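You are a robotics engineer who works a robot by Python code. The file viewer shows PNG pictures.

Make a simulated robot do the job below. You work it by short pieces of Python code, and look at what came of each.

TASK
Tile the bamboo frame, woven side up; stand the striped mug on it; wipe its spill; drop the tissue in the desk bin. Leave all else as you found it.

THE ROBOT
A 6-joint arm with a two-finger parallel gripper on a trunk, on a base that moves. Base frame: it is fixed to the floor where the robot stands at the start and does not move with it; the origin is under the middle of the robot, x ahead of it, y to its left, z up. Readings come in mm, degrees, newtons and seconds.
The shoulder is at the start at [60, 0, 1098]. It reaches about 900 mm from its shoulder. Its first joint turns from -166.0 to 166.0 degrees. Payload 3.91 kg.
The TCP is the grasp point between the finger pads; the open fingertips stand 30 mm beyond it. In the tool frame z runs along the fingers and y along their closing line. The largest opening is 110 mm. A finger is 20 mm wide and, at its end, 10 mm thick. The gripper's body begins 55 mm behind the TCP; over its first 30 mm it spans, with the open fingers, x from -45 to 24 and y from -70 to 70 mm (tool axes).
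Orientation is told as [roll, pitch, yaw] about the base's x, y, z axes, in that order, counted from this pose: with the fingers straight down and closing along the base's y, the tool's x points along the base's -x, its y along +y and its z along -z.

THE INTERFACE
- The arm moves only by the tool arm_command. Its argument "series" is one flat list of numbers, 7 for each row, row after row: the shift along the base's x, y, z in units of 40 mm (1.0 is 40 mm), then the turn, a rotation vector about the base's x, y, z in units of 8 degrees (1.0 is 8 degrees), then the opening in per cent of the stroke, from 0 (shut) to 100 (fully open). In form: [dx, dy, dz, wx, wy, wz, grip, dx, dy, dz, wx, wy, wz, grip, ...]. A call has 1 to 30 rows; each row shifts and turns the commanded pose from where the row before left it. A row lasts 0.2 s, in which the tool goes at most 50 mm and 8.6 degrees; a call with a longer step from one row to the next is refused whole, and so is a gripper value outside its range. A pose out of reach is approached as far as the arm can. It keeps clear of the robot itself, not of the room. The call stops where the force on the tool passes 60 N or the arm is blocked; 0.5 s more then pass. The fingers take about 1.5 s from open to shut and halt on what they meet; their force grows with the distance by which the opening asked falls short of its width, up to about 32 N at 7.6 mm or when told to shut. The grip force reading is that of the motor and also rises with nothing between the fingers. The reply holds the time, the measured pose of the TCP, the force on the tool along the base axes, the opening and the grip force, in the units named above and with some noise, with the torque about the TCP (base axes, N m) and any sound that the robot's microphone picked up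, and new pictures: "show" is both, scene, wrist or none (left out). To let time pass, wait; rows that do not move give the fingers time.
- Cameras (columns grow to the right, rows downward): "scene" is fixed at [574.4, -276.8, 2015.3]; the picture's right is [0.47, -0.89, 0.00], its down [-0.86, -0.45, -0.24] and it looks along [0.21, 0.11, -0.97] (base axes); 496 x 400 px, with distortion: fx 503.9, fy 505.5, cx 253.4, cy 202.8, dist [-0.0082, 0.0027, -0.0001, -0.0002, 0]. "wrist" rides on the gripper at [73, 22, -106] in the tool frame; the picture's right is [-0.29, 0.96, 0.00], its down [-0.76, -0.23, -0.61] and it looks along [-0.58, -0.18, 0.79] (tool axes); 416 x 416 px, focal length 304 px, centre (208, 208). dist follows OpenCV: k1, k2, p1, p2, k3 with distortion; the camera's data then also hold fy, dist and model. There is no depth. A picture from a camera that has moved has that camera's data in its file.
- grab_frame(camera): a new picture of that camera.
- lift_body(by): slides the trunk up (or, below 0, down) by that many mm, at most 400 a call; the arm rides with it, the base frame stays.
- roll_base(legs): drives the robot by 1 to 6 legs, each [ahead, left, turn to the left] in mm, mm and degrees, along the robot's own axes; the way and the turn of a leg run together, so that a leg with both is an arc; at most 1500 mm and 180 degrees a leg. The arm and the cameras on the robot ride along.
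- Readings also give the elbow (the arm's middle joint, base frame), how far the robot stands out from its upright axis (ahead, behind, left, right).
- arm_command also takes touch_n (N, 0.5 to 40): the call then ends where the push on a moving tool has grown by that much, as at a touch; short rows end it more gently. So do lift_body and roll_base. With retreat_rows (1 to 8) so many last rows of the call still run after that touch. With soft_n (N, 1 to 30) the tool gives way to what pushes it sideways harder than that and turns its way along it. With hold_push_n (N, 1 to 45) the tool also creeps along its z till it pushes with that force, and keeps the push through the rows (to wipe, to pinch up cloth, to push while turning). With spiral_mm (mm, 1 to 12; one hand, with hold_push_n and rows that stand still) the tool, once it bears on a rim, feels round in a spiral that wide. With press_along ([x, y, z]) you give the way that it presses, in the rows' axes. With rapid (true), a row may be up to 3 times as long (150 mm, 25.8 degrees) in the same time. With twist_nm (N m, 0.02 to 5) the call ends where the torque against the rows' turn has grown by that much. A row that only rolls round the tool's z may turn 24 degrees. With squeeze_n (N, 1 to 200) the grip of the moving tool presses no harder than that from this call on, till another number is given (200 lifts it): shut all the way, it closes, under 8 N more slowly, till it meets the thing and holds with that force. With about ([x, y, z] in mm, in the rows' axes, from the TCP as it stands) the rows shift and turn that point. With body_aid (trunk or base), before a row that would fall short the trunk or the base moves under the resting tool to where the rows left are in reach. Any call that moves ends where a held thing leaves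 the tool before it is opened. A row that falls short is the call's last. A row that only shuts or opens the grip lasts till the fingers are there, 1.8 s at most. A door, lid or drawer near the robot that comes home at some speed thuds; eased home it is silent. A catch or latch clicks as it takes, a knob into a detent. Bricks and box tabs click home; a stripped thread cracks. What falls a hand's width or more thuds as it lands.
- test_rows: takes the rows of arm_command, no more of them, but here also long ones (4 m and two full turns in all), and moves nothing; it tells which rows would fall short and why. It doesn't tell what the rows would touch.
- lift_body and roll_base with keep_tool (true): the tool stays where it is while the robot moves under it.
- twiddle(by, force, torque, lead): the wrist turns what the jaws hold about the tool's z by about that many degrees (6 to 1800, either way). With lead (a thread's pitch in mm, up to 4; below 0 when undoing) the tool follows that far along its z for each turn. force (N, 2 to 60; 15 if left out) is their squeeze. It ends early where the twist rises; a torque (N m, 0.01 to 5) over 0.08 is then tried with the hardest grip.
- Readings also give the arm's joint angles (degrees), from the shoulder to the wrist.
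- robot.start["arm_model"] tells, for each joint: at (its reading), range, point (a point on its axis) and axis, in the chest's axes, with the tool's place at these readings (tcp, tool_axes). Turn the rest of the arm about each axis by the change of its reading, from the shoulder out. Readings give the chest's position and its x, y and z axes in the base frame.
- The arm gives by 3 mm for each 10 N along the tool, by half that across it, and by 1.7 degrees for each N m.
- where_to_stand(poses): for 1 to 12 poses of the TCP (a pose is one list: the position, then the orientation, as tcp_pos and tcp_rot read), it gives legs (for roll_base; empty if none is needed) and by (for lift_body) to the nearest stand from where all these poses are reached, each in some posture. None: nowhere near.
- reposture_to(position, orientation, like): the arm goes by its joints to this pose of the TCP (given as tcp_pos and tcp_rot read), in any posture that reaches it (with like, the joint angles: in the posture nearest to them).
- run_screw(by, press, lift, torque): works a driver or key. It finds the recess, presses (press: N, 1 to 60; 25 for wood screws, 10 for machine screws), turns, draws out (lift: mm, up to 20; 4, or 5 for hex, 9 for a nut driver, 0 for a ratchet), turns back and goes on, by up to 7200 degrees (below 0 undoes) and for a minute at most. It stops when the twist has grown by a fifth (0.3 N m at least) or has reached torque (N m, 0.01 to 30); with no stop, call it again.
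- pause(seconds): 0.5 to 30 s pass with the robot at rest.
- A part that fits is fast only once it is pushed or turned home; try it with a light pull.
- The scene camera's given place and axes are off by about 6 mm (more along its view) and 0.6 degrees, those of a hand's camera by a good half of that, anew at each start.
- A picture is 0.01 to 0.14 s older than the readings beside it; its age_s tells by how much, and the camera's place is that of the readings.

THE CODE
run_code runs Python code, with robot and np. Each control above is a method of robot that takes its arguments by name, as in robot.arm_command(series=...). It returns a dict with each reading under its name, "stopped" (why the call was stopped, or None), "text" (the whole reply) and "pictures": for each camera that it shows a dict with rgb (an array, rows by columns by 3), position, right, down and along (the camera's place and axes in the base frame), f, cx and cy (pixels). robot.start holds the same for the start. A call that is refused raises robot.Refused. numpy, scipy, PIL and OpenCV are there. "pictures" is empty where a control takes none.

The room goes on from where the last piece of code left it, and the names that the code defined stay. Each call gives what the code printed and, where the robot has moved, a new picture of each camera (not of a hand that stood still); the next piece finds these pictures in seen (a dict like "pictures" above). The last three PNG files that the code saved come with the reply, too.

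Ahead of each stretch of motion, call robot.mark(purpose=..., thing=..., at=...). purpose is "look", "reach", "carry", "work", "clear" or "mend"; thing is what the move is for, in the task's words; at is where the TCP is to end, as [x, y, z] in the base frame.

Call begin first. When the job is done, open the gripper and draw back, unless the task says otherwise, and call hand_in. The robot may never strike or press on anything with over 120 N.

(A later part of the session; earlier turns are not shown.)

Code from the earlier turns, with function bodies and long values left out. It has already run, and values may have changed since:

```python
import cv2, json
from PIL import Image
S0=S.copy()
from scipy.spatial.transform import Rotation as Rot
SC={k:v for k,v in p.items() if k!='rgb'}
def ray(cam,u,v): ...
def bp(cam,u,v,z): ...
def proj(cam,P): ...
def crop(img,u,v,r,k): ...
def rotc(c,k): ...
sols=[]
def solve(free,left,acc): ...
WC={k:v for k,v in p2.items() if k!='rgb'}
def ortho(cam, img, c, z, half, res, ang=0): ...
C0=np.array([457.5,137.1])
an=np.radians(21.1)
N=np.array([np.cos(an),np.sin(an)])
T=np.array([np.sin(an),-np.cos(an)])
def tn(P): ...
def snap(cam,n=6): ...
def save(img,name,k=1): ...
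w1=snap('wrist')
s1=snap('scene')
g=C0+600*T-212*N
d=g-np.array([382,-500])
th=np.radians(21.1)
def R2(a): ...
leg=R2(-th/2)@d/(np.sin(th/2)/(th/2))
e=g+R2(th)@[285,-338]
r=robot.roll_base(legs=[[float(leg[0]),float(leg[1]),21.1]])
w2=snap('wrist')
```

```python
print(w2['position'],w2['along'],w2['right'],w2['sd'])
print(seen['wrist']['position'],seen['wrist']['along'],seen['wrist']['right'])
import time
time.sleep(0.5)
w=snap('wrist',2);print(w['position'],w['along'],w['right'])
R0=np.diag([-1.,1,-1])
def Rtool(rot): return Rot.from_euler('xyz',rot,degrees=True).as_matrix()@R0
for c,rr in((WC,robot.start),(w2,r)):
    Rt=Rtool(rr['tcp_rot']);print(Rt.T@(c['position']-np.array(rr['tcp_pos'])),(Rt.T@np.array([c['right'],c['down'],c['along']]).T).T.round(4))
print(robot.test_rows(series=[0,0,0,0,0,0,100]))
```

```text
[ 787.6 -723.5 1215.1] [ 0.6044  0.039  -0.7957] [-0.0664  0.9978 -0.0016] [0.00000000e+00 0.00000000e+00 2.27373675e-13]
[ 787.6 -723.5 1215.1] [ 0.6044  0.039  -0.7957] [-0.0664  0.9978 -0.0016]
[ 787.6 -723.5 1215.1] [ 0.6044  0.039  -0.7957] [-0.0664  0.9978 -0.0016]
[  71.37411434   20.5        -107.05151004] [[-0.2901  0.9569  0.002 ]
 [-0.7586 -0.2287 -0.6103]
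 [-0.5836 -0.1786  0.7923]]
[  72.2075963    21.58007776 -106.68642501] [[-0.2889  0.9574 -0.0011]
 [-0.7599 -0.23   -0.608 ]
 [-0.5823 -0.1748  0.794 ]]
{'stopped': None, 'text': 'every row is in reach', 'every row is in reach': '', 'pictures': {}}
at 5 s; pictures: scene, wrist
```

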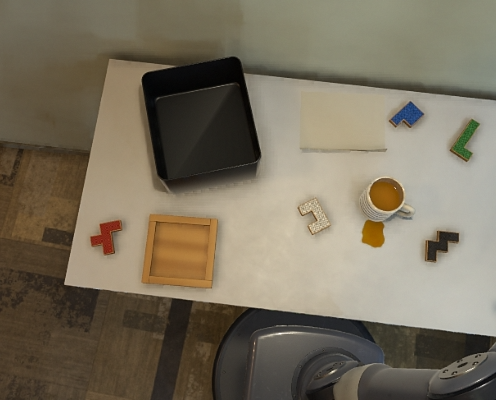

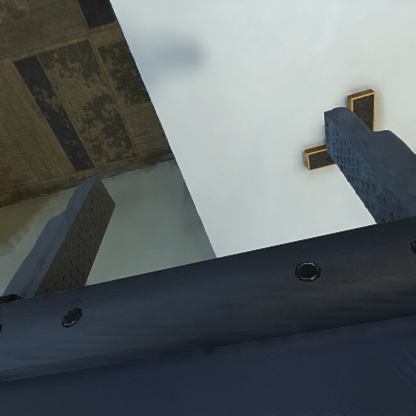

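```python
from scipy.optimize import least_squares
from scipy.ndimage import map_coordinates,gaussian_filter1d
def outline(cells):
    E={}
    for a,b in cells:
        c=[(a,b),(a+1,b),(a+1,b+1),(a,b+1)]
        for i in range(4):
            e=(c[i],c[(i+1)%4])
            if (e[1],e[0]) in E: del E[(e[1],e[0])]
            else: E[e]=1
    nx={e[0]:e[1] for e in E};s=min(nx);L=[s]
    while nx[L[-1]]!=s: L.append(nx[L[-1]])
    L=np.array(L,float);V=[];I=[]
    for i in range(len(L)):
        d0=L[i]-L[i-1];d1=L[(i+1)%len(L)]-L[i]
        if abs(d0@d1)<.5: V.append(L[i]);I.append(np.array([-d0[1],d0[0]])+np.array([-d1[1],d1[0]]))
    return np.array(V),np.array(I)
# use solution D; piece coordinates: X = frame 'up' (away from robot), Y = left; origin at the frame centre
sol=sols[3]
CELLS={n:[(b,4-a) for a,b in v[2]] for n,v in sol.items()}
CEN={n:np.mean(c,axis=0)+.5-2.5 for n,c in CELLS.items()}
OUT={n:outline(c) for n,c in CELLS.items()}
def poly(n,pose,pitch,inset,z):
    V,I=OUT[n];Q=(V-2.5-CEN[n])*pitch+I*inset
    Q=Q@R2(np.radians(pose[2])).T+np.array(pose[:2])
    return np.c_[Q,np.full(len(Q),z)]
def samples(Pl,step,marg):
    out=[]
    for i in range(len(Pl)):
        l=np.linalg.norm(Pl[(i+1)%len(Pl)]-Pl[i]);m=max(2,int((l-2*marg)/step))
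        out+=[(i,s) for s in np.linspace(marg/l,1-marg/l,m)]
    return np.array([o[0] for o in out]),np.array([o[1] for o in out])
def at(Pl,i,s): return Pl[i]+(Pl[(i+1)%len(Pl)]-Pl[i])*s[:,None]
def find_edges(cam,feat,Pl,rng,step=1.5,marg=3,mask=None,thr=0):
    # feat rises outward across the edge
    i,s=samples(Pl,step,marg);uv=proj(cam,at(Pl,i,s));t=proj(cam,at(Pl,i,s+.01))-uv;t/=np.linalg.norm(t,axis=1)[:,None]
    nr=np.c_[-t[:,1],t[:,0]]
    o=np.arange(-rng-1.5,rng+1.51,.1)
    G=uv[:,None]+nr[:,None]*o[None,:,None]
    pr=np.mean([map_coordinates(feat,[G[...,1]+k*t[:,1:2],G[...,0]+k*t[:,0:1]],order=1,mode='nearest') for k in(-1,0,1)],axis=0)
    g=gaussian_filter1d(pr,5,axis=1,order=1)*10;g[:,:15]=-1e9;g[:,-15:]=-1e9
    j=g.argmax(1);st=g.max(1);q=uv+nr*o[j][:,None]
    H,Wd=feat.shape
    ok=(j>15)&(j<len(o)-16)&(st>thr)&(q[:,0]>2)&(q[:,0]<Wd-3)&(q[:,1]>2)&(q[:,1]<H-3)
    if mask is not None: ok&=~mask[np.clip(q[:,1].round().astype(int),0,H-1),np.clip(q[:,0].round().astype(int),0,Wd-1)]
    return dict(i=i[ok],s=s[ok],q=q[ok],n=nr[ok],st=st[ok])
def eres(cam,Pl,e): return ((proj(cam,at(Pl,e['i'],e['s']))-e['q'])*e['n']).sum(1)
def feature(n,img):
    R_,G_,B_=[img[...,k].astype(float) for k in range(3)]
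    return {'F':G_,'W':R_,'P':R_,'L':R_,'U':cv2.GaussianBlur(200*(R_-B_)/(R_+G_+B_+1)*3,(0,0),.5)}[n]
def draw(cam,polys,name,k=3,box=None,pts=None,gain=1):
    img=np.clip(cam['img']*gain,0,255).astype(np.uint8);x0=y0=0
    if box is not None: x0,y0,x1,y1=box;img=img[y0:y1,x0:x1]
    im=cv2.resize(img,None,fx=k,fy=k,interpolation=cv2.INTER_CUBIC)
    for j,Pl in enumerate(polys):
        uv=(proj(cam,Pl)-[x0,y0]+.5)*k-.5
        cv2.polylines(im,[(uv*16).round().astype(np.int32)],True,(0,255,255),1,cv2.LINE_AA,4)
    if pts is not None:
        for q in pts: cv2.circle(im,tuple(int(v) for v in ((q-[x0,y0]+.5)*k-.5).round()),1,(255,0,255),-1)
    if name: Image.fromarray(im).save(name)
    return im
s0=dict(SC,img=S0)
ZT=880;init={'F':39-90,'U':55,'W':22+90,'P':-19+90,'L':-8}
cpx={'F':(106.5,235.5),'U':(315,215),'W':(440.5,244),'P':(407.5,113.5),'L':(464,142)}
SP={};pts=[]
for n in init:
    x=np.array([*bp(SC,*cpx[n],ZT+10)[:2],init[n],24,2.5]);f=feature(n,S0)
    for rng in(3,2,1.5,1):
        e=find_edges(s0,f,poly(n,x,x[3],x[4],ZT+10),rng)
        o=least_squares(lambda x:eres(s0,poly(n,x,x[3],x[4],ZT+10),e),x,loss='soft_l1',f_scale=.3);x=o.x
    SP[n]=x;pts+=list(e['q']);print(n,x.round(2),np.std(o.fun).round(2),CELLS[n],CEN[n])
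draw(s0,[poly(n,x,x[3],x[4],ZT+10) for n,x in SP.items()],'a.png',4,(80,90,490,290));
```

```text
F [ 5.9300e+02  1.0813e+02 -5.0500e+01  2.4340e+01 -5.6000e-01] 0.18 [(2, 3), (1, 2), (1, 1), (1, 3), (0, 2)] [-1.   0.2]
U [ 855.67 -286.57   54.52   23.91    2.57] 0.26 [(0, 0), (2, 0), (0, 1), (2, 1), (1, 0)] [-1.  -1.6]
W [ 929.19 -567.88  111.02   24.84    2.74] 0.17 [(4, 4), (4, 3), (3, 2), (2, 2), (3, 3)] [1.2 0.8]
P [1182.4  -376.1    69.68   24.63    2.32] 0.11 [(4, 0), (4, 2), (4, 1), (3, 0), (3, 1)] [ 1.6 -1.2]
L [1179.96 -523.28   -8.82   24.95    2.74] 0.16 [(1, 4), (0, 4), (3, 4), (2, 4), (0, 3)] [-0.8  1.8]
at 5 s; pictures: a.png
```

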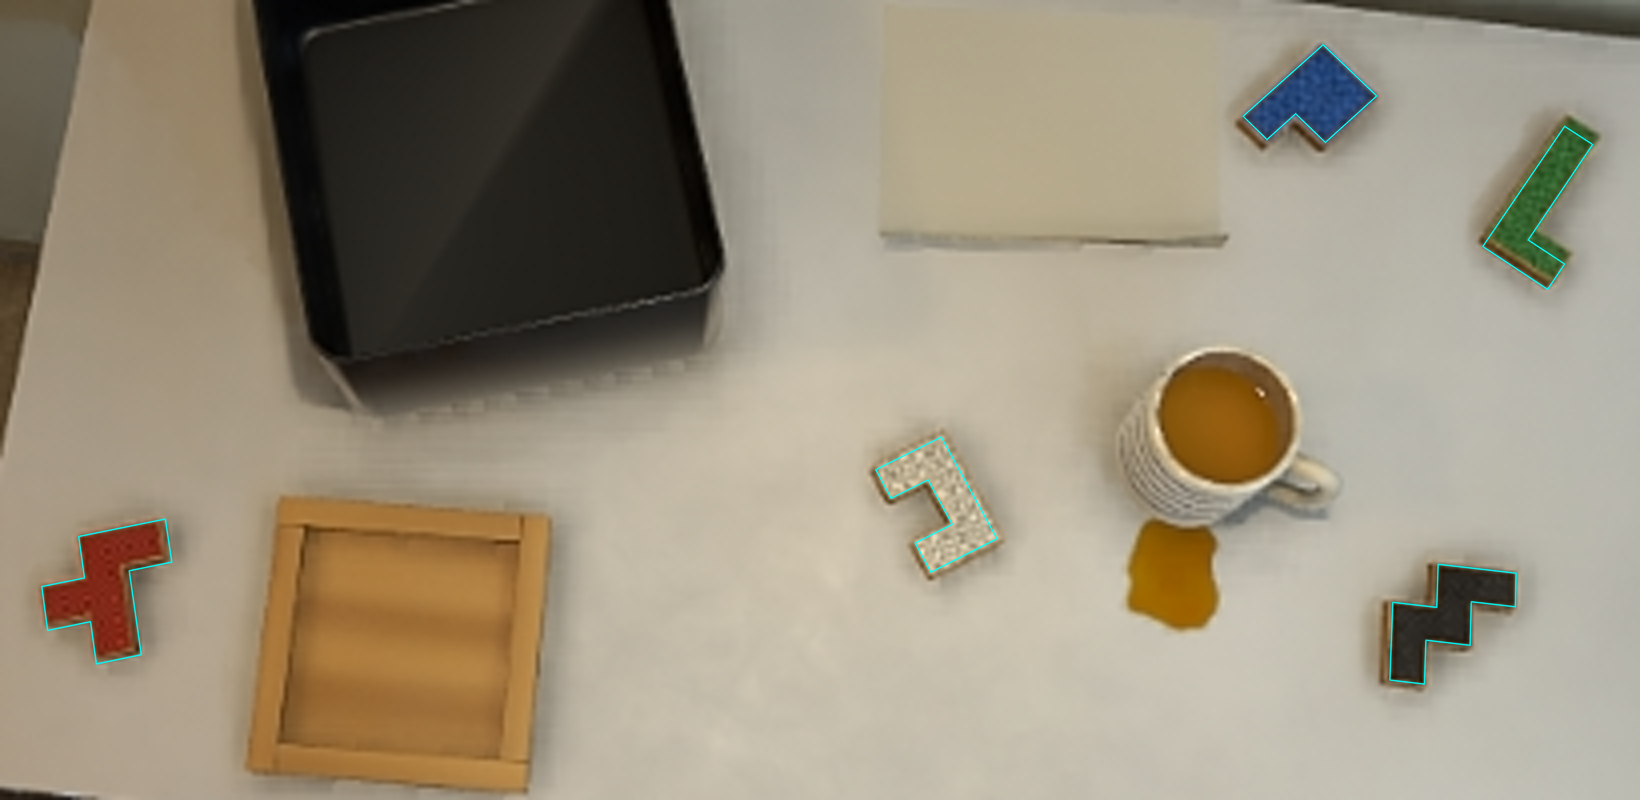

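```python
np.set_printoptions(suppress=True,precision=3,linewidth=160)
LOG=[(WC,robot.start),(w2,r)]
def Rcam(c):
    M=np.array([c['right'],c['down'],c['along']]).T;u,_,vt=np.linalg.svd(M);return u@vt
def mount():
    Rm=Rot.from_matrix([Rtool(q['tcp_rot']).T@Rcam(c) for c,q in LOG]).mean().as_matrix()
    ps=[(Rcam(c)@Rm.T).T@(c['position']-np.array(q['tcp_pos'])) for c,q in LOG]
    return Rm,np.mean(ps+[np.array([73,22,-106.])]*5,axis=0)
RM,PM=mount()
def toolpose(c):
    Rt=Rcam(c)@RM.T;return c['position']-Rt@PM,Rt
def rpy(Rt): return Rot.from_matrix(Rt@R0.T).as_euler('xyz',degrees=True)
cur=w2;GRIP=100.
def plan(pts,rot,grip=None,v=45,wmax=8,rad=50,rspan=(0,1),gspan=(0,.7),ramp=2,start=None):
    P0,Rt=toolpose(cur) if start is None else start
    Wp=[P0]+[np.array(q,float) for q in pts];D=[Wp[0]]
    for i in range(1,len(Wp)-1):
        a,b,c=Wp[i-1:i+2];la,lc=np.linalg.norm(a-b),np.linalg.norm(c-b)
        A=b+(a-b)/la*min(rad,la*(.7 if i==1 else .5));C=b+(c-b)/lc*min(rad,lc*(.7 if i==len(Wp)-2 else .5))
        D+=[(1-t)**2*A+2*t*(1-t)*b+t*t*C for t in np.linspace(0,1,15)]
    D=np.array(D+[Wp[-1]]);s=np.r_[0,np.cumsum(np.linalg.norm(np.diff(D,axis=0),axis=1)+1e-9)]
    rv=np.zeros(3) if rot is None else Rot.from_matrix(Rtool([0,0,rot] if np.isscalar(rot) else rot)@Rt.T).as_rotvec(degrees=True)
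    g1=GRIP if grip is None else grip
    for n in range(1,200):
        t=np.arange(n)+.5;w=np.minimum(1,np.minimum(t,n-t)/ramp);u=np.r_[0,np.cumsum(w)]/w.sum()
        Q=np.stack([np.interp(u*s[-1],s,D[:,k]) for k in range(3)],1)
        f=np.clip((u-rspan[0])/(rspan[1]-rspan[0]),0,1)
        dq=np.diff(Q,axis=0);dr=np.diff(f)[:,None]*rv
        if np.linalg.norm(dq,axis=1).max()<=v and np.linalg.norm(dr,axis=1).max()<=wmax: break
    gg=GRIP+(g1-GRIP)*np.clip((u[1:]-gspan[0])/(gspan[1]-gspan[0]),0,1)
    return np.c_[dq/40,dr/8,gg]
def run(rows,**kw):
    global cur,GRIP,r
    rows=np.array(rows,float)
    for k in range(0,len(rows),30):
        r=robot.arm_command(series=[float(v) for v in rows[k:k+30].ravel()],**kw)
        if r['stopped']: break
    GRIP=float(rows[-1,6]);cur=snap('wrist');cur['r']=r;LOG.append((cur,r))
    P,Rt=toolpose(cur)
    print('rows',len(rows),'stop',r['stopped'],'| cam-tcp',P.round(2),rpy(Rt).round(2),'| read',r['tcp_pos'],r['tcp_rot'],'F',r['wrist_force'],'M',r['moment'],'w',r['width'],r['finger_force'],'J',r['joint angles'],{k:v for k,v in r.items() if k not in robot.start})
    return cur
def cellpt(n,pose,X,Y,pitch=24.5): return np.array(pose[:2])+R2(np.radians(pose[2]))@((np.array([X,Y])-2.5-CEN[n])*pitch)
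SP['L'][:2]+=[5.5,-1]
gL=cellpt('L',SP['L'],1.8,4.5);print(gL)
tg=[gL[0]-35,gL[1]-12,1010]
rows=plan([tg],-8.8,grip=60)
print(robot.test_rows(series=rows.ravel().tolist()+[35/40,12/40,-100/40,0,0,0,60])['text'],tg)
robot.mark(purpose='reach',thing='green L tile',at=[gL[0],gL[1],915])
L1=run(rows);save(L1['img'],'w.png',3)
```

```text
[1188.632 -519.809]
every row is in reach [np.float64(1153.632150264269), np.float64(-531.8094512092059), 1010]
rows 10 stop None | cam-tcp [1154.83 -533.35 1011.55] [-0.01  0.16 -8.87] | read [1154.2, -534.0, 1012.0] [0.0, 0.1, -8.7] F [0.4, 0.1, 0.1] M [0.01, -0.01, 0.0] w 65.9 0.1 J [25.4, 59.6, 0.0, 41.0, 0.0, 79.5, 3.9] {"joints allow a turn about the tool's z of": [160.0, -170.0]}
at 8 s; pictures: scene, wrist, w.png
```

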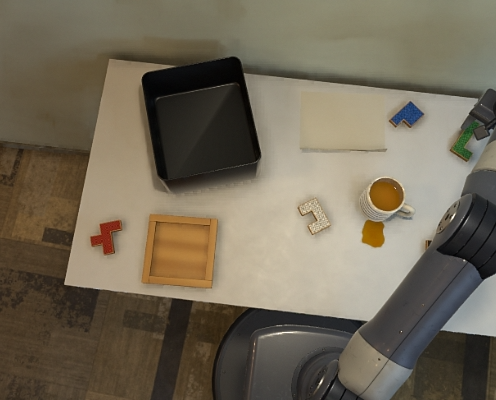

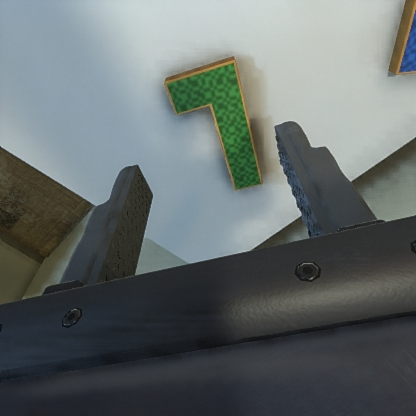

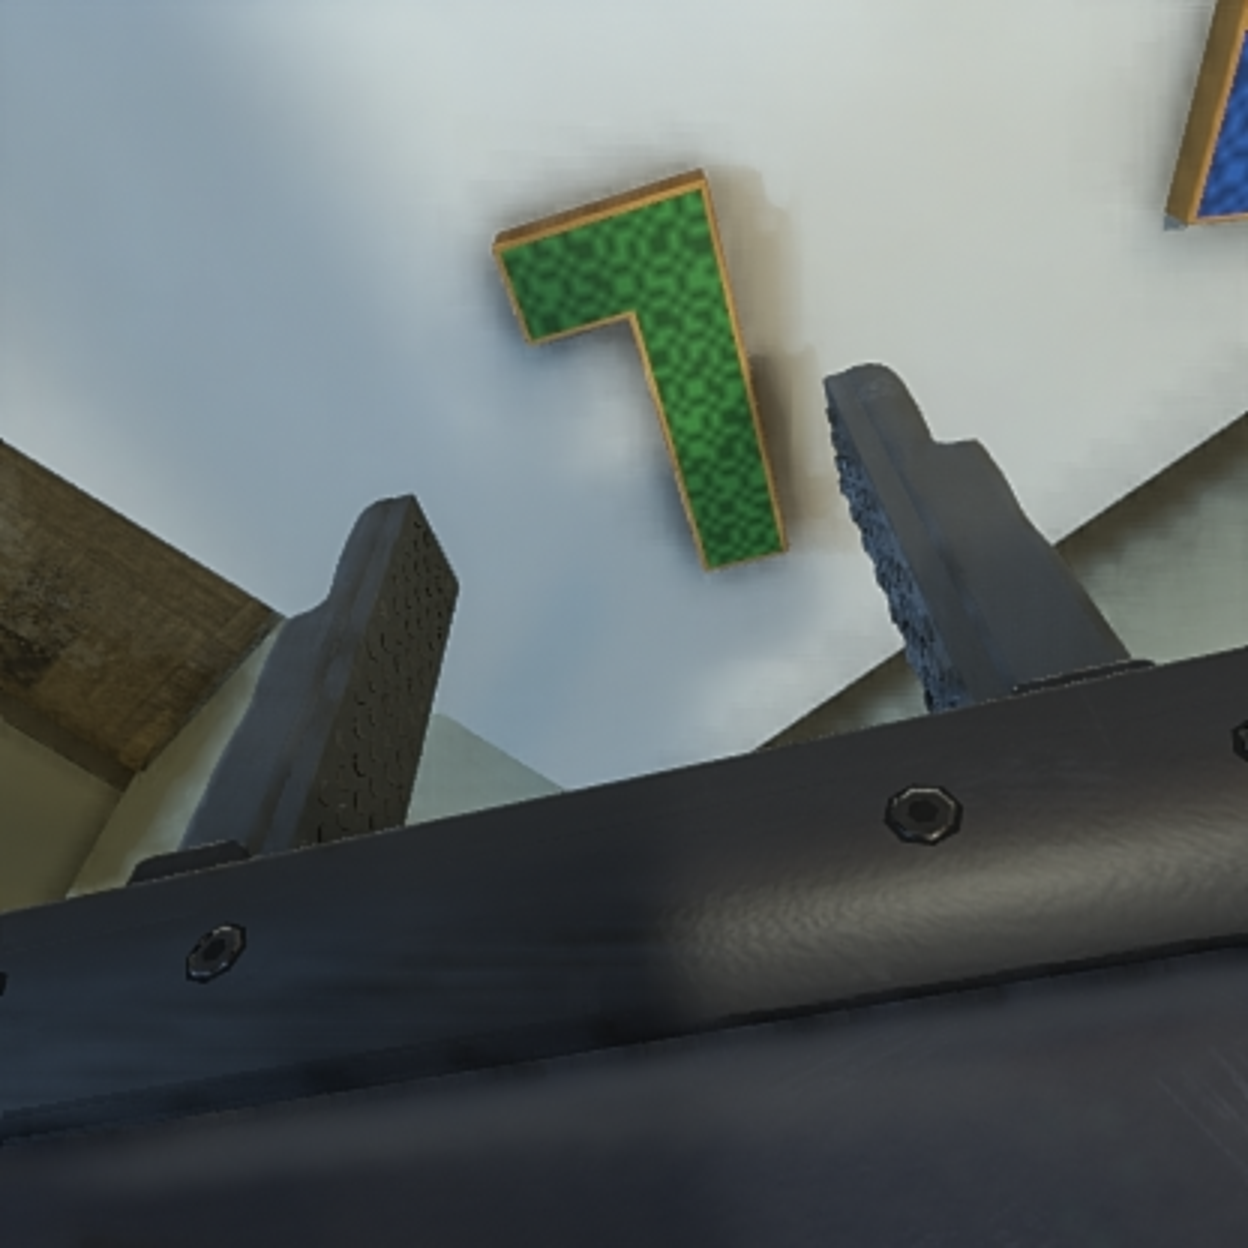

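```python
def px(u,v,k=3): return ((u+.5)/k-.5,(v+.5)/k-.5)
tc=dict(position=PM,right=RM[:,0],down=RM[:,1],along=RM[:,2],f=304.3,cx=208.,cy=208.)
FO=[((10,-32.95,30),px(412,494)),((-10,-32.95,30),px(458,583)),((10,32.95,30),px(824,380)),((10,-54.95,30),px(292,527)),((-10,-54.95,30),px(346,610)),((10,54.95,30),px(973,337)),((-10,54.95,30),px(978,443))]
for P,q in FO: print(P,proj(tc,P),np.array(q),bp(tc,*q,30))
def fit_init(n,cam,z,pairs,pitch=24.5,inset=2.5):
    V,I=OUT[n]
    idx=[int(np.argmin(np.linalg.norm(V-np.array(k),axis=1))) for k,_ in pairs]
    B=np.array([bp(cam,*q,z)[:2] for _,q in pairs])
    best=min((least_squares(lambda x:(poly(n,x,pitch,inset,z)[idx,:2]-B).ravel(),[*B.mean(0),a]) for a in(0,120,-120)),key=lambda o:o.cost)
    return best.x
x=np.r_[fit_init('L',L1,890,[((0,5),px(701,188)),((4,5),px(781,549)),((0,3),px(500,254))]),24.5,2.5];f=feature('L',L1['img'])
for rng in(3,2,1.5):
    e=find_edges(L1,f-L1['img'][...,1]*.6,poly('L',x,x[3],x[4],890),rng)
    o=least_squares(lambda x:eres(L1,poly('L',x,x[3],x[4],890),e),x,loss='soft_l1',f_scale=.3);x=o.x
print(x,np.std(o.fun));xL=x
draw(L1,[poly('L',x,x[3],x[4],890),poly('L',x,x[3],1,880)],'a.png',8,(150,45,300,200));
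save(np.hstack([crop(w1['img']*2,100,195,30,8),crop(w1['img']*2,335,130,30,8),crop(L1['img']*2,138,185,30,8)]),'b.png')
```

```text
(10, -32.95, 30) [140.659 162.861] [137.    164.333] [  9.76  -35.086  30.   ]
(-10, -32.95, 30) [156.012 193.885] [152.333 194.   ] [ -9.49 -34.9   30.  ]
(10, 32.95, 30) [269.768 126.922] [274.333 126.333] [ 9.668 35.044 30.   ]
(10, -54.95, 30) [101.791 173.681] [ 97.    175.333] [  9.827 -57.836  30.   ]
(-10, -54.95, 30) [119.461 203.252] [115. 203.] [ -9.122 -57.251  30.   ]
(10, 54.95, 30) [317.695 113.58 ] [324. 112.] [ 9.917 57.75  30.   ]
(-10, 54.95, 30) [320.909 151.629] [325.667 147.333] [-8.3   57.349 30.   ]
[1174.595 -528.516   -9.256   24.732    1.284] 0.15825040775748875
at 8 s; pictures: a.png, b.png
```

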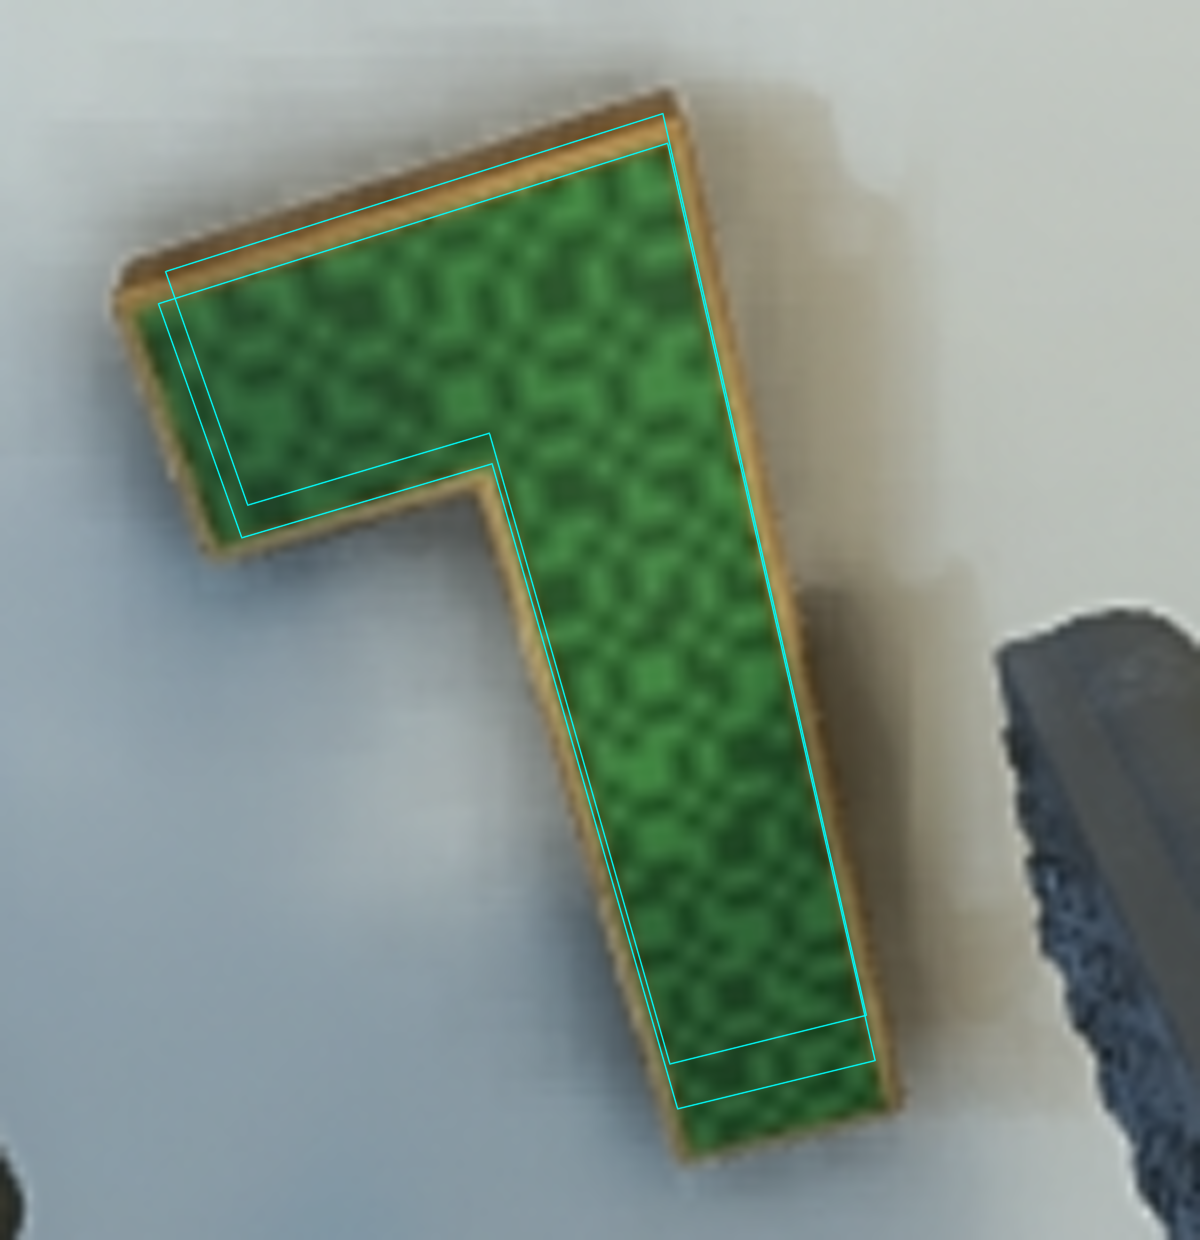

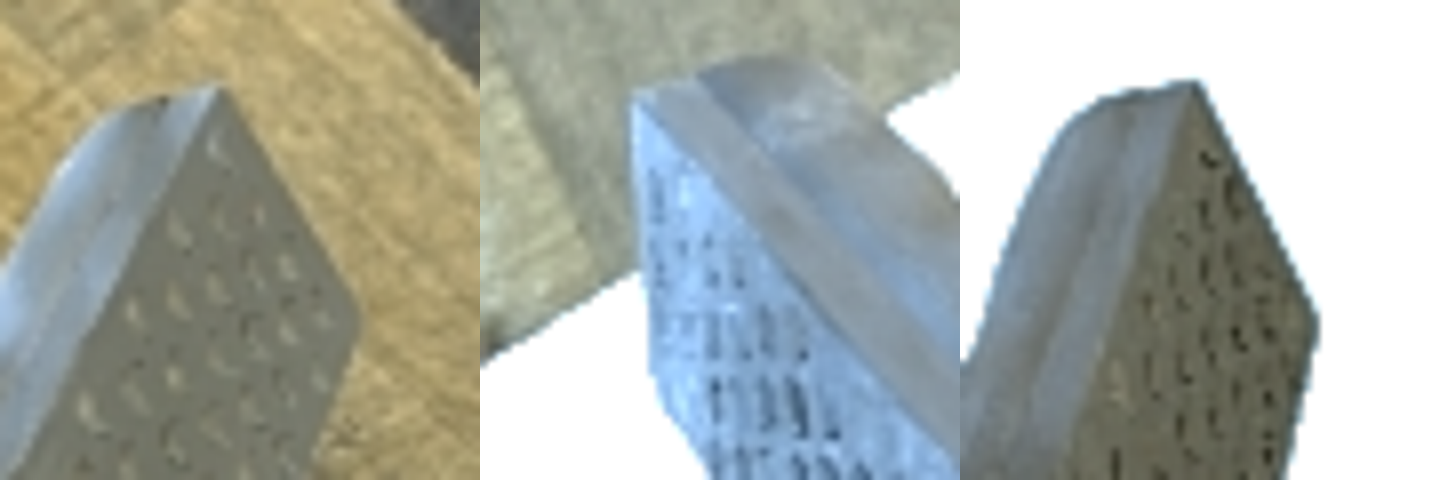

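```python
def fit_init(n,cam,z,pairs,inset=2.5):
    V,I=OUT[n]
    idx=[int(np.argmin(np.linalg.norm(V-np.array(k),axis=1))) for k,_ in pairs]
    B=np.array([bp(cam,*q,z)[:2] for _,q in pairs])
    best=min((least_squares(lambda x:(poly(n,x,x[3],inset,z)[idx,:2]-B).ravel(),[*B.mean(0),a,25],bounds=([-1e4,-1e4,-400,15],[1e4,1e4,400,40])) for a in(0,120,-120)),key=lambda o:o.cost)
    x=best.x;x[2]=(x[2]+180)%360-180
    return np.r_[x,inset]
def refine(n,cam,x,z,f=None,mask=None,rngs=(3,2,1.5,1.5),free=(0,1,2,3,4),thr=3):
    f=feature(n,cam['img']) if f is None else f;x=np.array(x,float);free=list(free)
    def full(y): xx=x.copy();xx[free]=y;return xx
    for rng in rngs:
        e=find_edges(cam,f,poly(n,x,x[3],x[4],z),rng,mask=mask,thr=thr)
        o=least_squares(lambda y:eres(cam,poly(n,full(y),full(y)[3],full(y)[4],z),e),x[free],loss='soft_l1',f_scale=.2);x=full(o.x)
    return x,e,np.std(o.fun)
x=fit_init('L',L1,890,[((0,5),px(701,188)),((4,5),px(781,549)),((0,3),px(500,254))])
xL,eL1,sd=refine('L',L1,x,890);print(xL,sd)
draw(L1,[poly('L',xL,xL[3],xL[4],890),poly('L',xL,xL[3],1,880)],'a.png',8,(150,45,300,200));
SP['L'],_,sd=refine('L',s0,SP['L'],890,rngs=(1,1,1));print(SP['L'],sd)
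x=fit_init('W',w2,890,[((5,5),px(1118,284)),((4,5),px(1057,301)),((2,2),px(931,508)),((2,3),px(923,463))]);print(x)
xW,eW,sd=refine('W',w2,x,890,rngs=(1.5,1,1),thr=15);print(xW,sd,SP['W'])
draw(w2,[poly('W',xW,xW[3],xW[4],890),poly('W',xW,xW[3],1,880)],'b.png',8,(280,70,400,190));
def tri(cams,uvs):
    A=np.zeros((3,3));b=np.zeros(3);ds=[]
    for c,q in zip(cams,uvs):
        d=ray(c,*q);d/=np.linalg.norm(d);M=np.eye(3)-np.outer(d,d);A+=M;b+=M@c['position'];ds.append(M)
    P=np.linalg.solve(A,b);return P,[round(float(np.linalg.norm(M@(P-c['position']))),1) for M,c in zip(ds,cams)]
print(tri([s0,L1],[proj(s0,[*SP['L'][:2],890]),proj(L1,[*xL[:2],890])]))
print(tri([s0,w2],[proj(s0,[*SP['W'][:2],890]),proj(w2,[*xW[:2],890])]))
print(L1['position'],w2['position'])
```

```text
[1177.065 -529.402   -9.211   26.878    2.299] 0.11760296629313498
[1187.584 -524.42    -8.797   24.654    2.56 ] 0.16820975011280656
[ 922.983 -560.42   110.73    25.501    2.5  ]
[ 923.146 -559.66   110.825   25.803    2.325] 0.13879902315804765 [ 929.192 -567.88   111.023   24.841    2.744]
(array([1167.019, -521.265,  922.419]), [4.9, 4.9])
(array([ 922.535, -564.567,  900.032]), [3.3, 3.3])
[1086.7 -500.7 1118. ] [ 787.6 -723.5 1215.1]
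at 8 s; pictures: a.png, b.png
```

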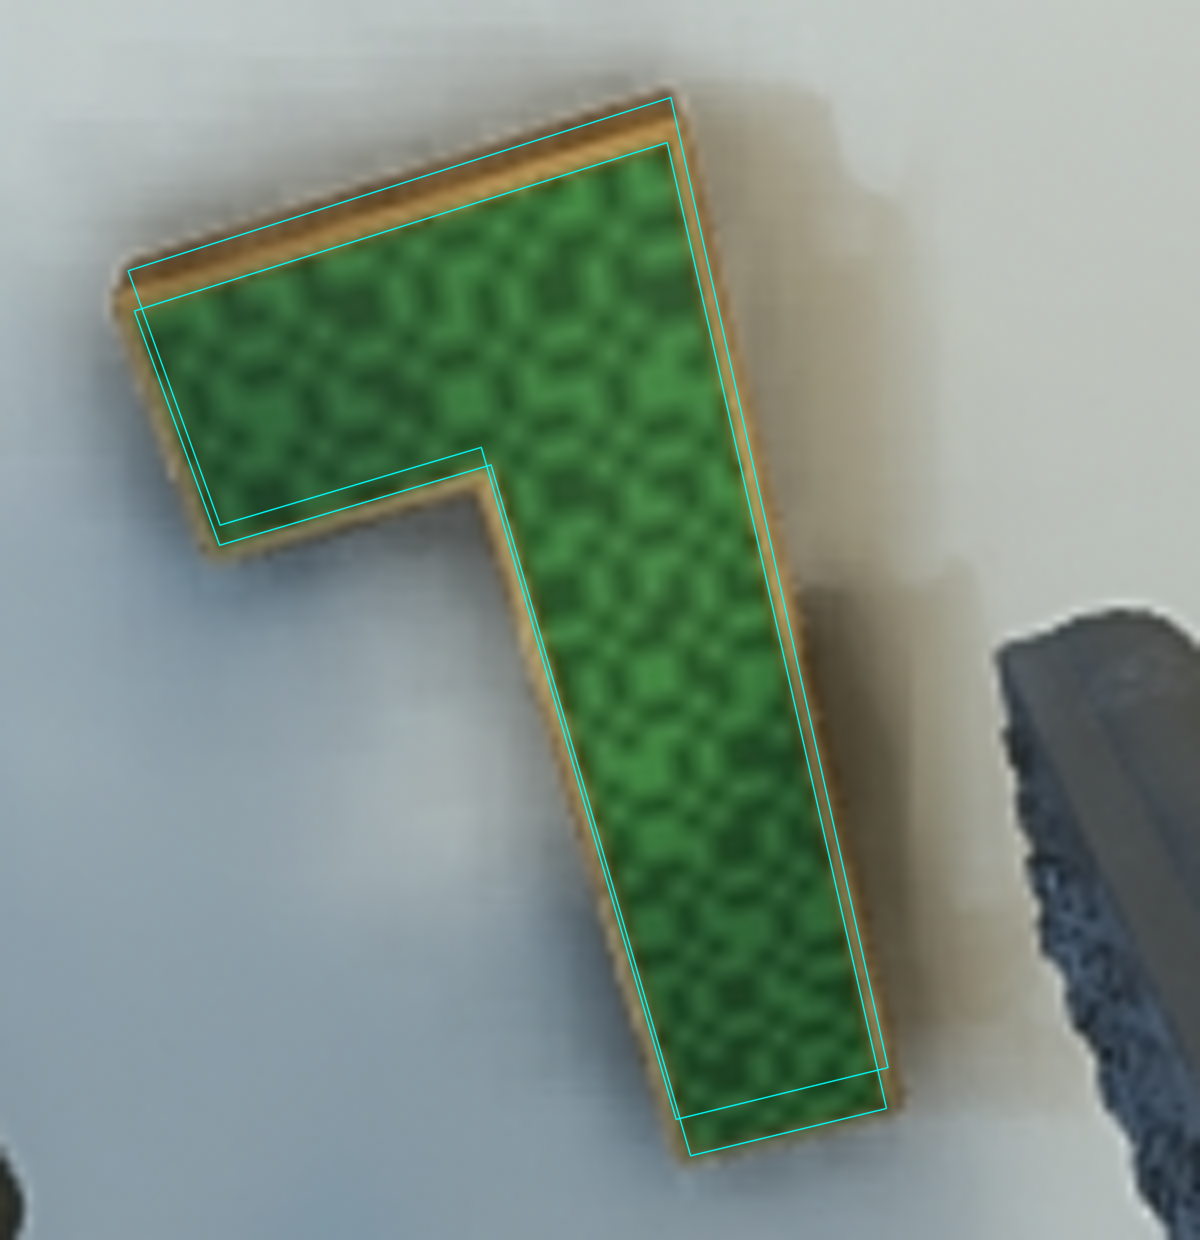

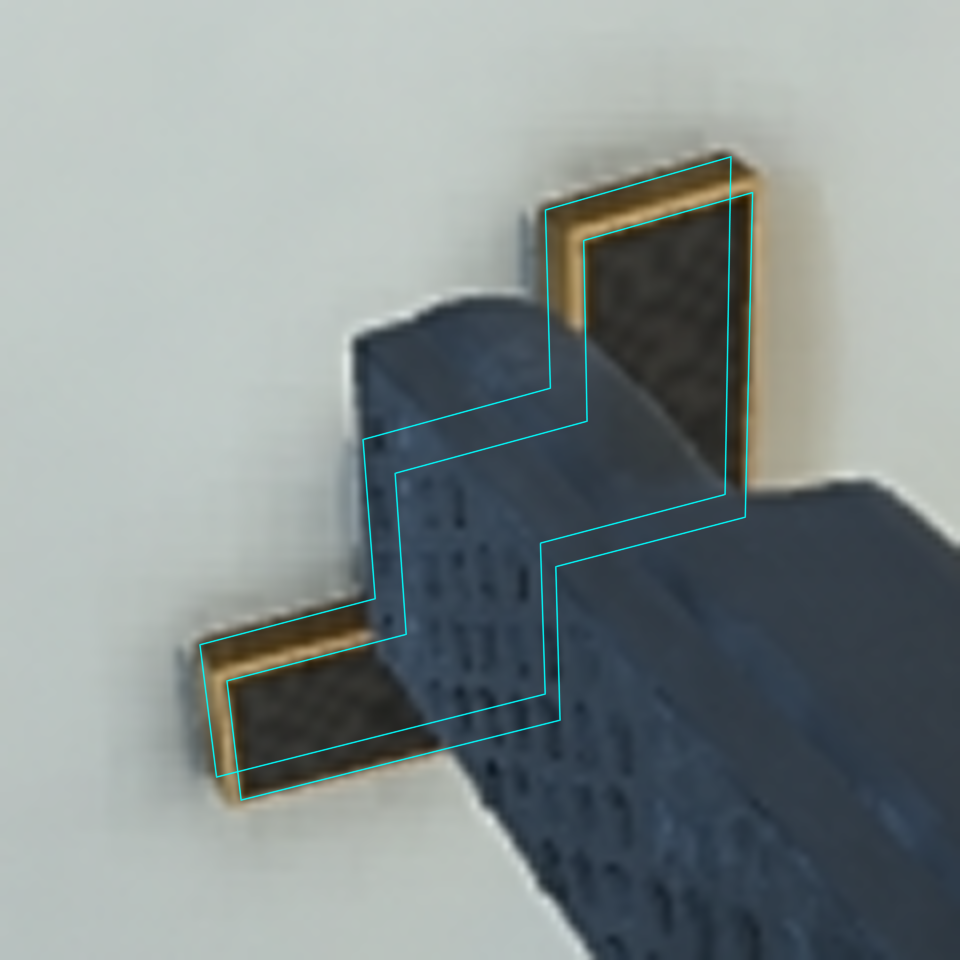

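```python
CAL=np.array([-2.5,-.7,4.5,0,0,0,0.])  # camera shift (tool axes), turn (deg, tool axes), focal change
def cal(c,k=None,dp=None):
    k=CAL if k is None else k
    P,Rt=toolpose(c)
    if dp is not None: P=P+dp[:3];Rt=Rot.from_rotvec(dp[3:6],degrees=True).as_matrix()@Rt
    Rc=Rt@Rot.from_rotvec(k[3:6],degrees=True).as_matrix()@RM
    return dict(position=P+Rt@(PM+k[:3]),right=Rc[:,0],down=Rc[:,1],along=Rc[:,2],f=c['f']+k[6],cx=207.5,cy=207.5,img=c.get('img'),P=P,Rt=Rt)
ZP=908
x=fit_init('L',cal(L1),ZP,[((0,5),px(701,188)),((4,5),px(781,549)),((0,3),px(500,254))])
xL,eL1,sd=refine('L',cal(L1),x,ZP);print(xL,sd)
gL=cellpt('L',xL,1.8,4.5,xL[3]);print(gL)
robot.mark(purpose='reach',thing='green L tile',at=[gL[0],gL[1],933])
L2=run(plan([[gL[0],gL[1],956]],xL[2],grip=40,v=25))
xL2,eL2,sd=refine('L',cal(L2),xL,ZP,rngs=(5,3,2,1.5),thr=10);print(xL2,sd)
draw(cal(L2),[poly('L',xL2,xL2[3],xL2[4],ZP)],'a.png',5,(90,20,330,260));
```

```text
[1170.976 -527.476   -9.182   24.281    2.093] 0.11145675688530048
[1174.148 -523.069]
rows 4 stop None | cam-tcp [1173.66 -520.43  955.97] [-0.24 -0.1  -9.36] | read [1172.6, -521.8, 956.3] [-0.2, -0.3, -9.1] F [0.5, 0.9, -0.4] M [0.0, 0.0, 0.01] w 44.3 0.0 J [24.1, 66.2, 0.0, 37.9, -0.3, 75.6, 5.7] {"joints allow a turn about the tool's z of": [160.0, -170.0]}
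[1172.128 -526.456   -9.123   24.327    2.031] 0.12703215815065444
at 9 s; pictures: scene, wrist, a.png
```

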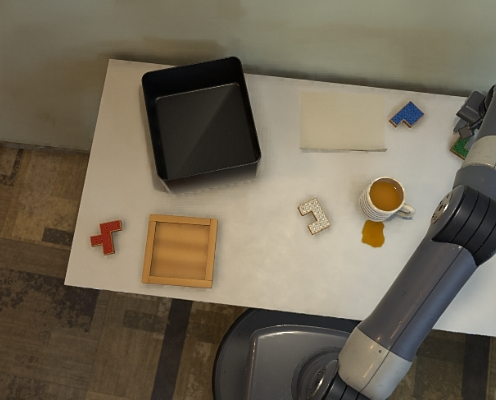

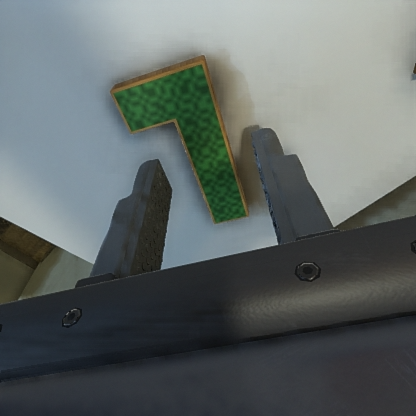

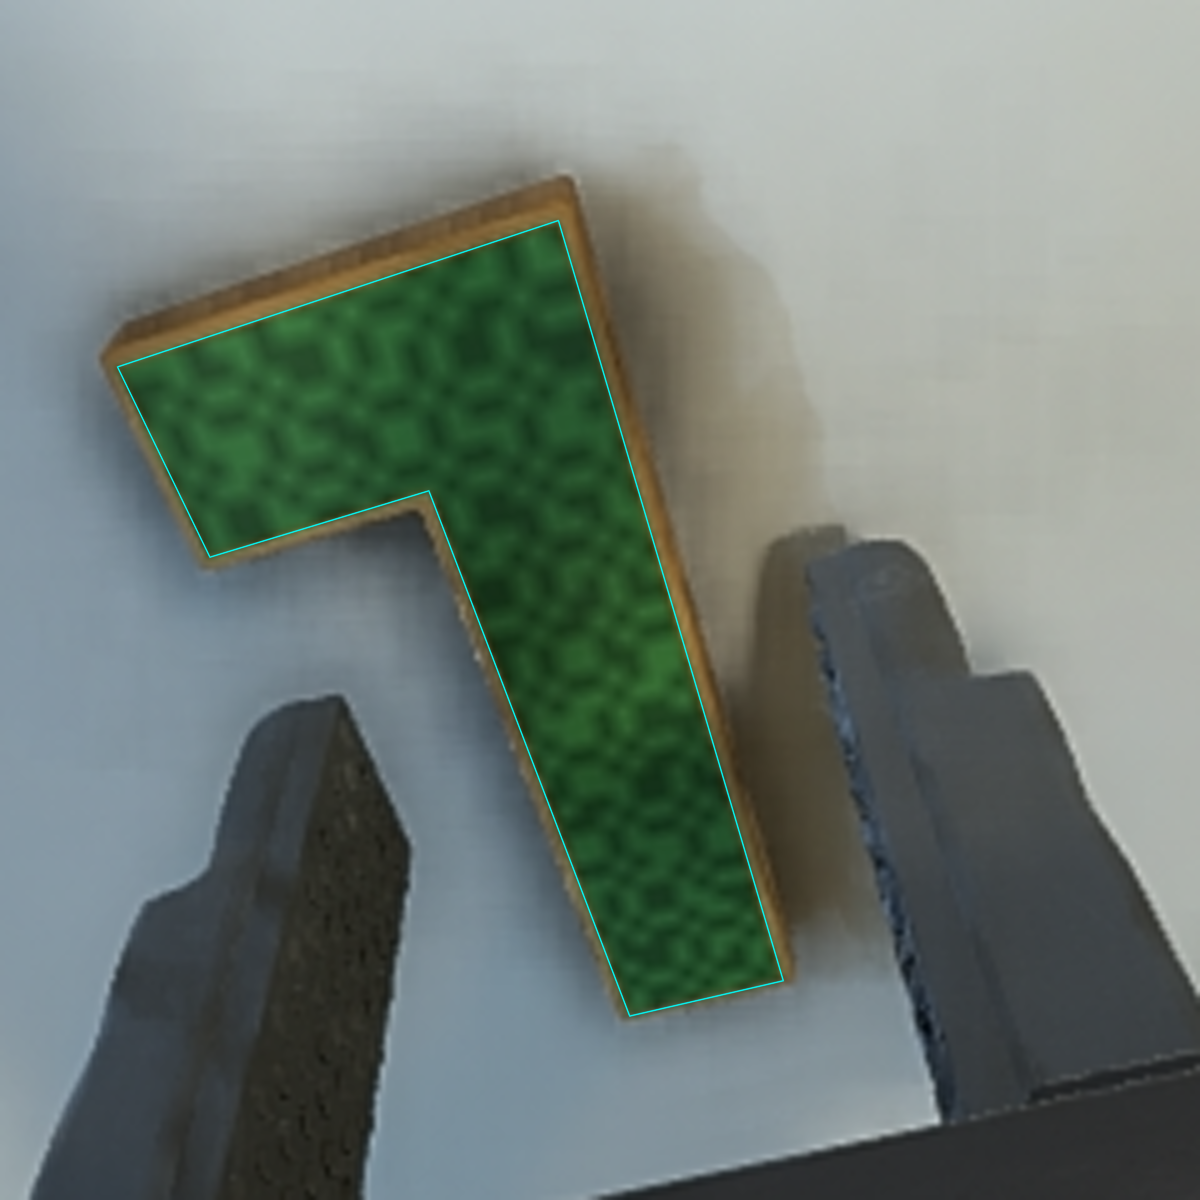

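```python
def profile(cam,A,B,d,rng,n=40):
    # mean colour along the segment A-B shifted by o*d
    o=np.arange(*rng);s=np.linspace(.15,.85,n)
    P=A+(B-A)*s[:,None];G=proj(cam,P[None]+o[:,None,None]*np.array(d))
    return o,np.stack([map_coordinates(cam['img'][...,k],[G[...,1],G[...,0]],order=1).mean(1) for k in range(3)],1)
def plot(profs,name,cols=3):
    ims=[]
    for title,(o,c) in profs:
        im=np.full((300,500,3),255,np.uint8);X=lambda v:(v-o[0])/(o[-1]-o[0])*480+10
        for t in range(int(np.ceil(o[0])),int(o[-1])+1):
            cv2.line(im,(int(X(t)),20),(int(X(t)),280),(215,215,215) if t else (120,120,120),1)
            if o[-1]-o[0]<16 or t%2==0: cv2.putText(im,str(t),(int(X(t))-6,295),0,.4,(0,0,0),1)
        for k,col in enumerate([(255,0,0),(0,160,0),(0,0,255)]): cv2.polylines(im,[np.c_[X(o),280-c[:,k]].astype(np.int32)],False,col,1,cv2.LINE_AA)
        cv2.putText(im,title,(10,14),0,.5,(0,0,0),1);ims.append(im)
    while len(ims)%cols: ims.append(np.full((300,500,3),255,np.uint8))
    Image.fromarray(np.vstack([np.hstack(ims[i:i+cols]) for i in range(0,len(ims),cols)])).save(name)
def eprofs(cam,Pl,rng,tag=''):
    out=[]
    for i in range(len(Pl)):
        A,B=Pl[i],Pl[(i+1)%len(Pl)];t=(B-A)/np.linalg.norm(B-A);d=np.array([t[1],-t[0],0])
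        v=cam['position']-(A+B)/2
        out.append((f'{tag} e{i} tan={v@d/v[2]:.2f}',profile(cam,A,B,d,rng)))
    return out
plot(eprofs(cal(L2),poly('L',xL2,xL2[3],0,ZP),(-5,6,.05),'L2')+eprofs(cal(L1),poly('L',xL,xL[3],0,ZP),(-5,6,.05),'L1'),'a.png')
save(np.hstack([crop(L1['img'],391,55,25,12),crop(L2['img'],125,100,25,12)]),'b.png')
```

```text
at 9 s; pictures: a.png, b.png
```

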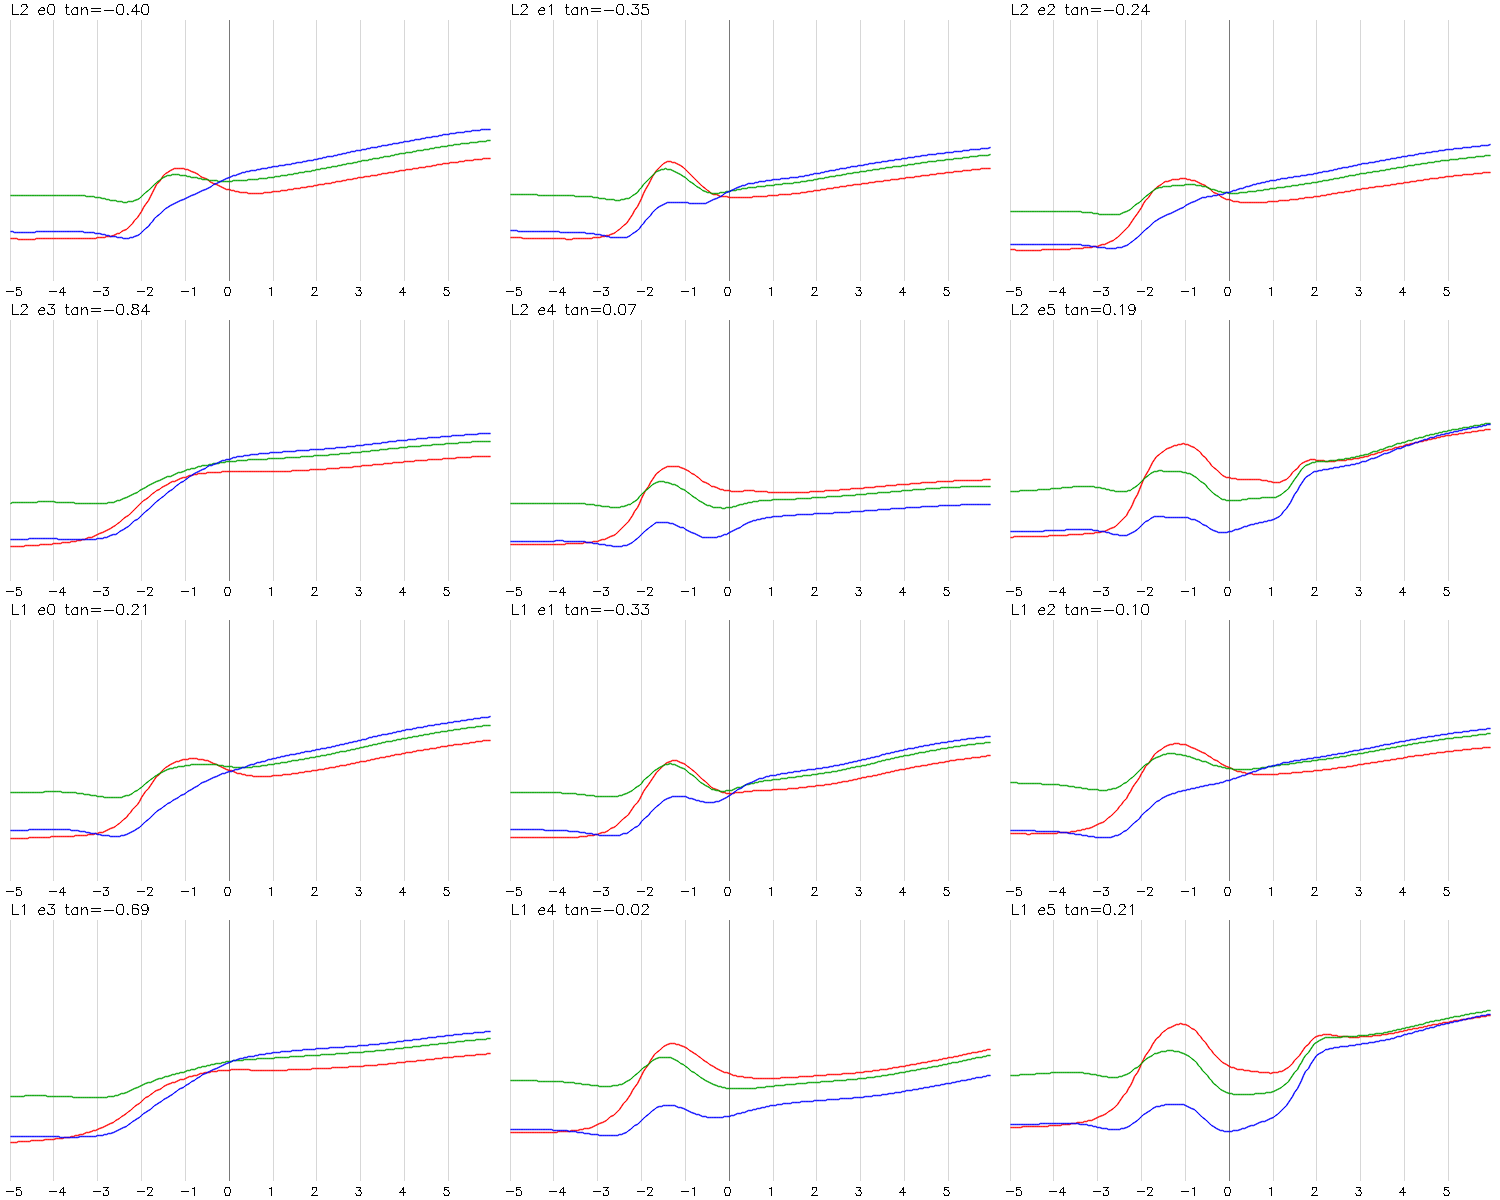

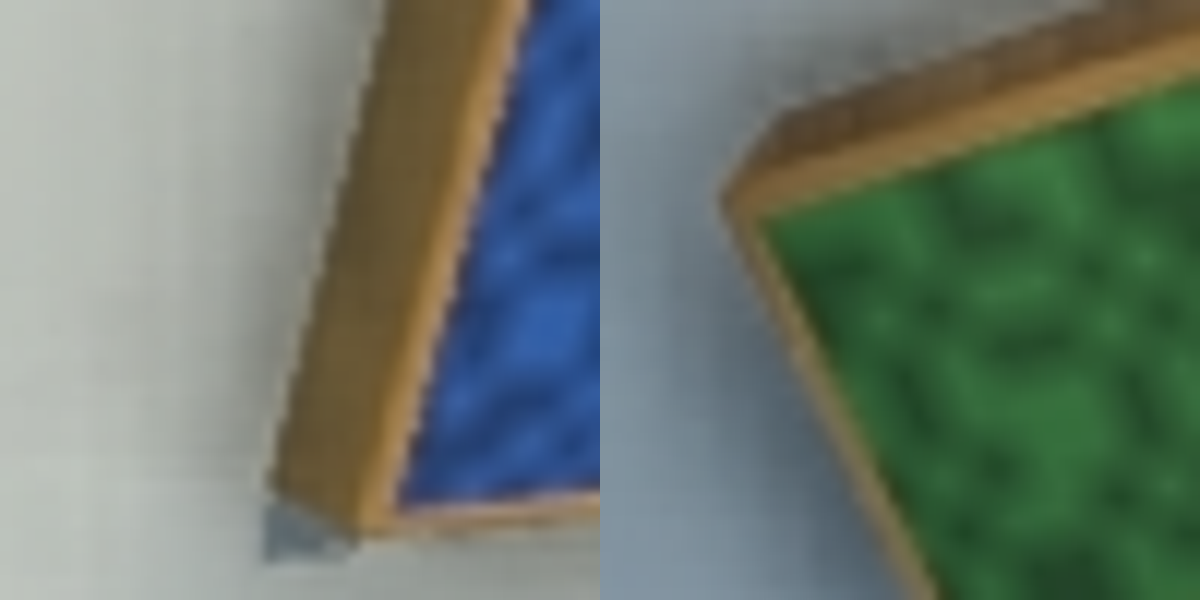

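```python
FO=[((10,-55),(97.06,175.06)),((-10,-55),(114.8,204.3)),((10,55),(323.3,110.9)),((10,-33),(137.3,164.3)),((-10,-33),(152.6,194.6)),((10,33),(274.3,126.0)),((10,-22),(157.8,158.6)),((-10,-22),(171.8,189.2)),((10,22),(250.8,132.0))]
def toolcam(k,img=None):
    Rc=Rot.from_rotvec(k[3:6],degrees=True).as_matrix()@RM
    return dict(position=PM+k[:3],right=Rc[:,0],down=Rc[:,1],along=Rc[:,2],f=304.3+k[6],cx=207.5,cy=207.5,img=img)
def res(y):
    k=y[:7];pad=y[7];pitch,ins,zp=y[8:11];out=[k[:3]/3.5,k[3:6]/.35,[k[6]/2,pad/1,(pitch-24.7*(2015-zp)/1125)/.25]]
    t=toolcam(k)
    out+=[(proj(t,[a,b+np.sign(b)*pad,30])-q)/.4 for (a,b),q in FO]
    for j,(c,e) in enumerate([(L1,eL1),(L2,eL2)]):
        dp=y[14+6*j:20+6*j];out+=[dp[:3]/.8,dp[3:]/.15,eres(cal(c,k,dp),poly('L',y[11:14],pitch,ins,zp),e)/.4]
    return np.concatenate(out)
o=least_squares(res,np.r_[CAL,1,24.3,2,908,xL[:3],np.zeros(12)]);sd=np.sqrt(np.diag(np.linalg.inv(o.jac.T@o.jac)))
print(o.x,'\n',sd,'\n',o.fun[9:27]*.4)
```

```text
[  -0.381   -1.805    3.121   -0.408   -0.359   -0.11    -1.092    1.423   24.265    2.098  911.005 1169.994 -526.146   -9.101    0.365    0.388    0.108
    0.029    0.027    0.001   -0.365   -0.388   -0.114    0.019   -0.035    0.001] 
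 [0.605 0.64  0.879 0.213 0.172 0.13  1.488 0.174 0.252 0.034 2.042 1.006 0.696 0.171 0.588 0.598 0.642 0.145 0.133 0.112 0.588 0.598 0.661 0.144 0.129 0.112] 
 [ 0.23  -0.26   0.74   0.316 -0.08   0.714 -0.463 -0.56   0.05   0.439 -0.003 -0.704 -0.447 -0.598  0.051  0.884  0.006 -0.134]
at 9 s; pictures: none, as the robot has not moved
```

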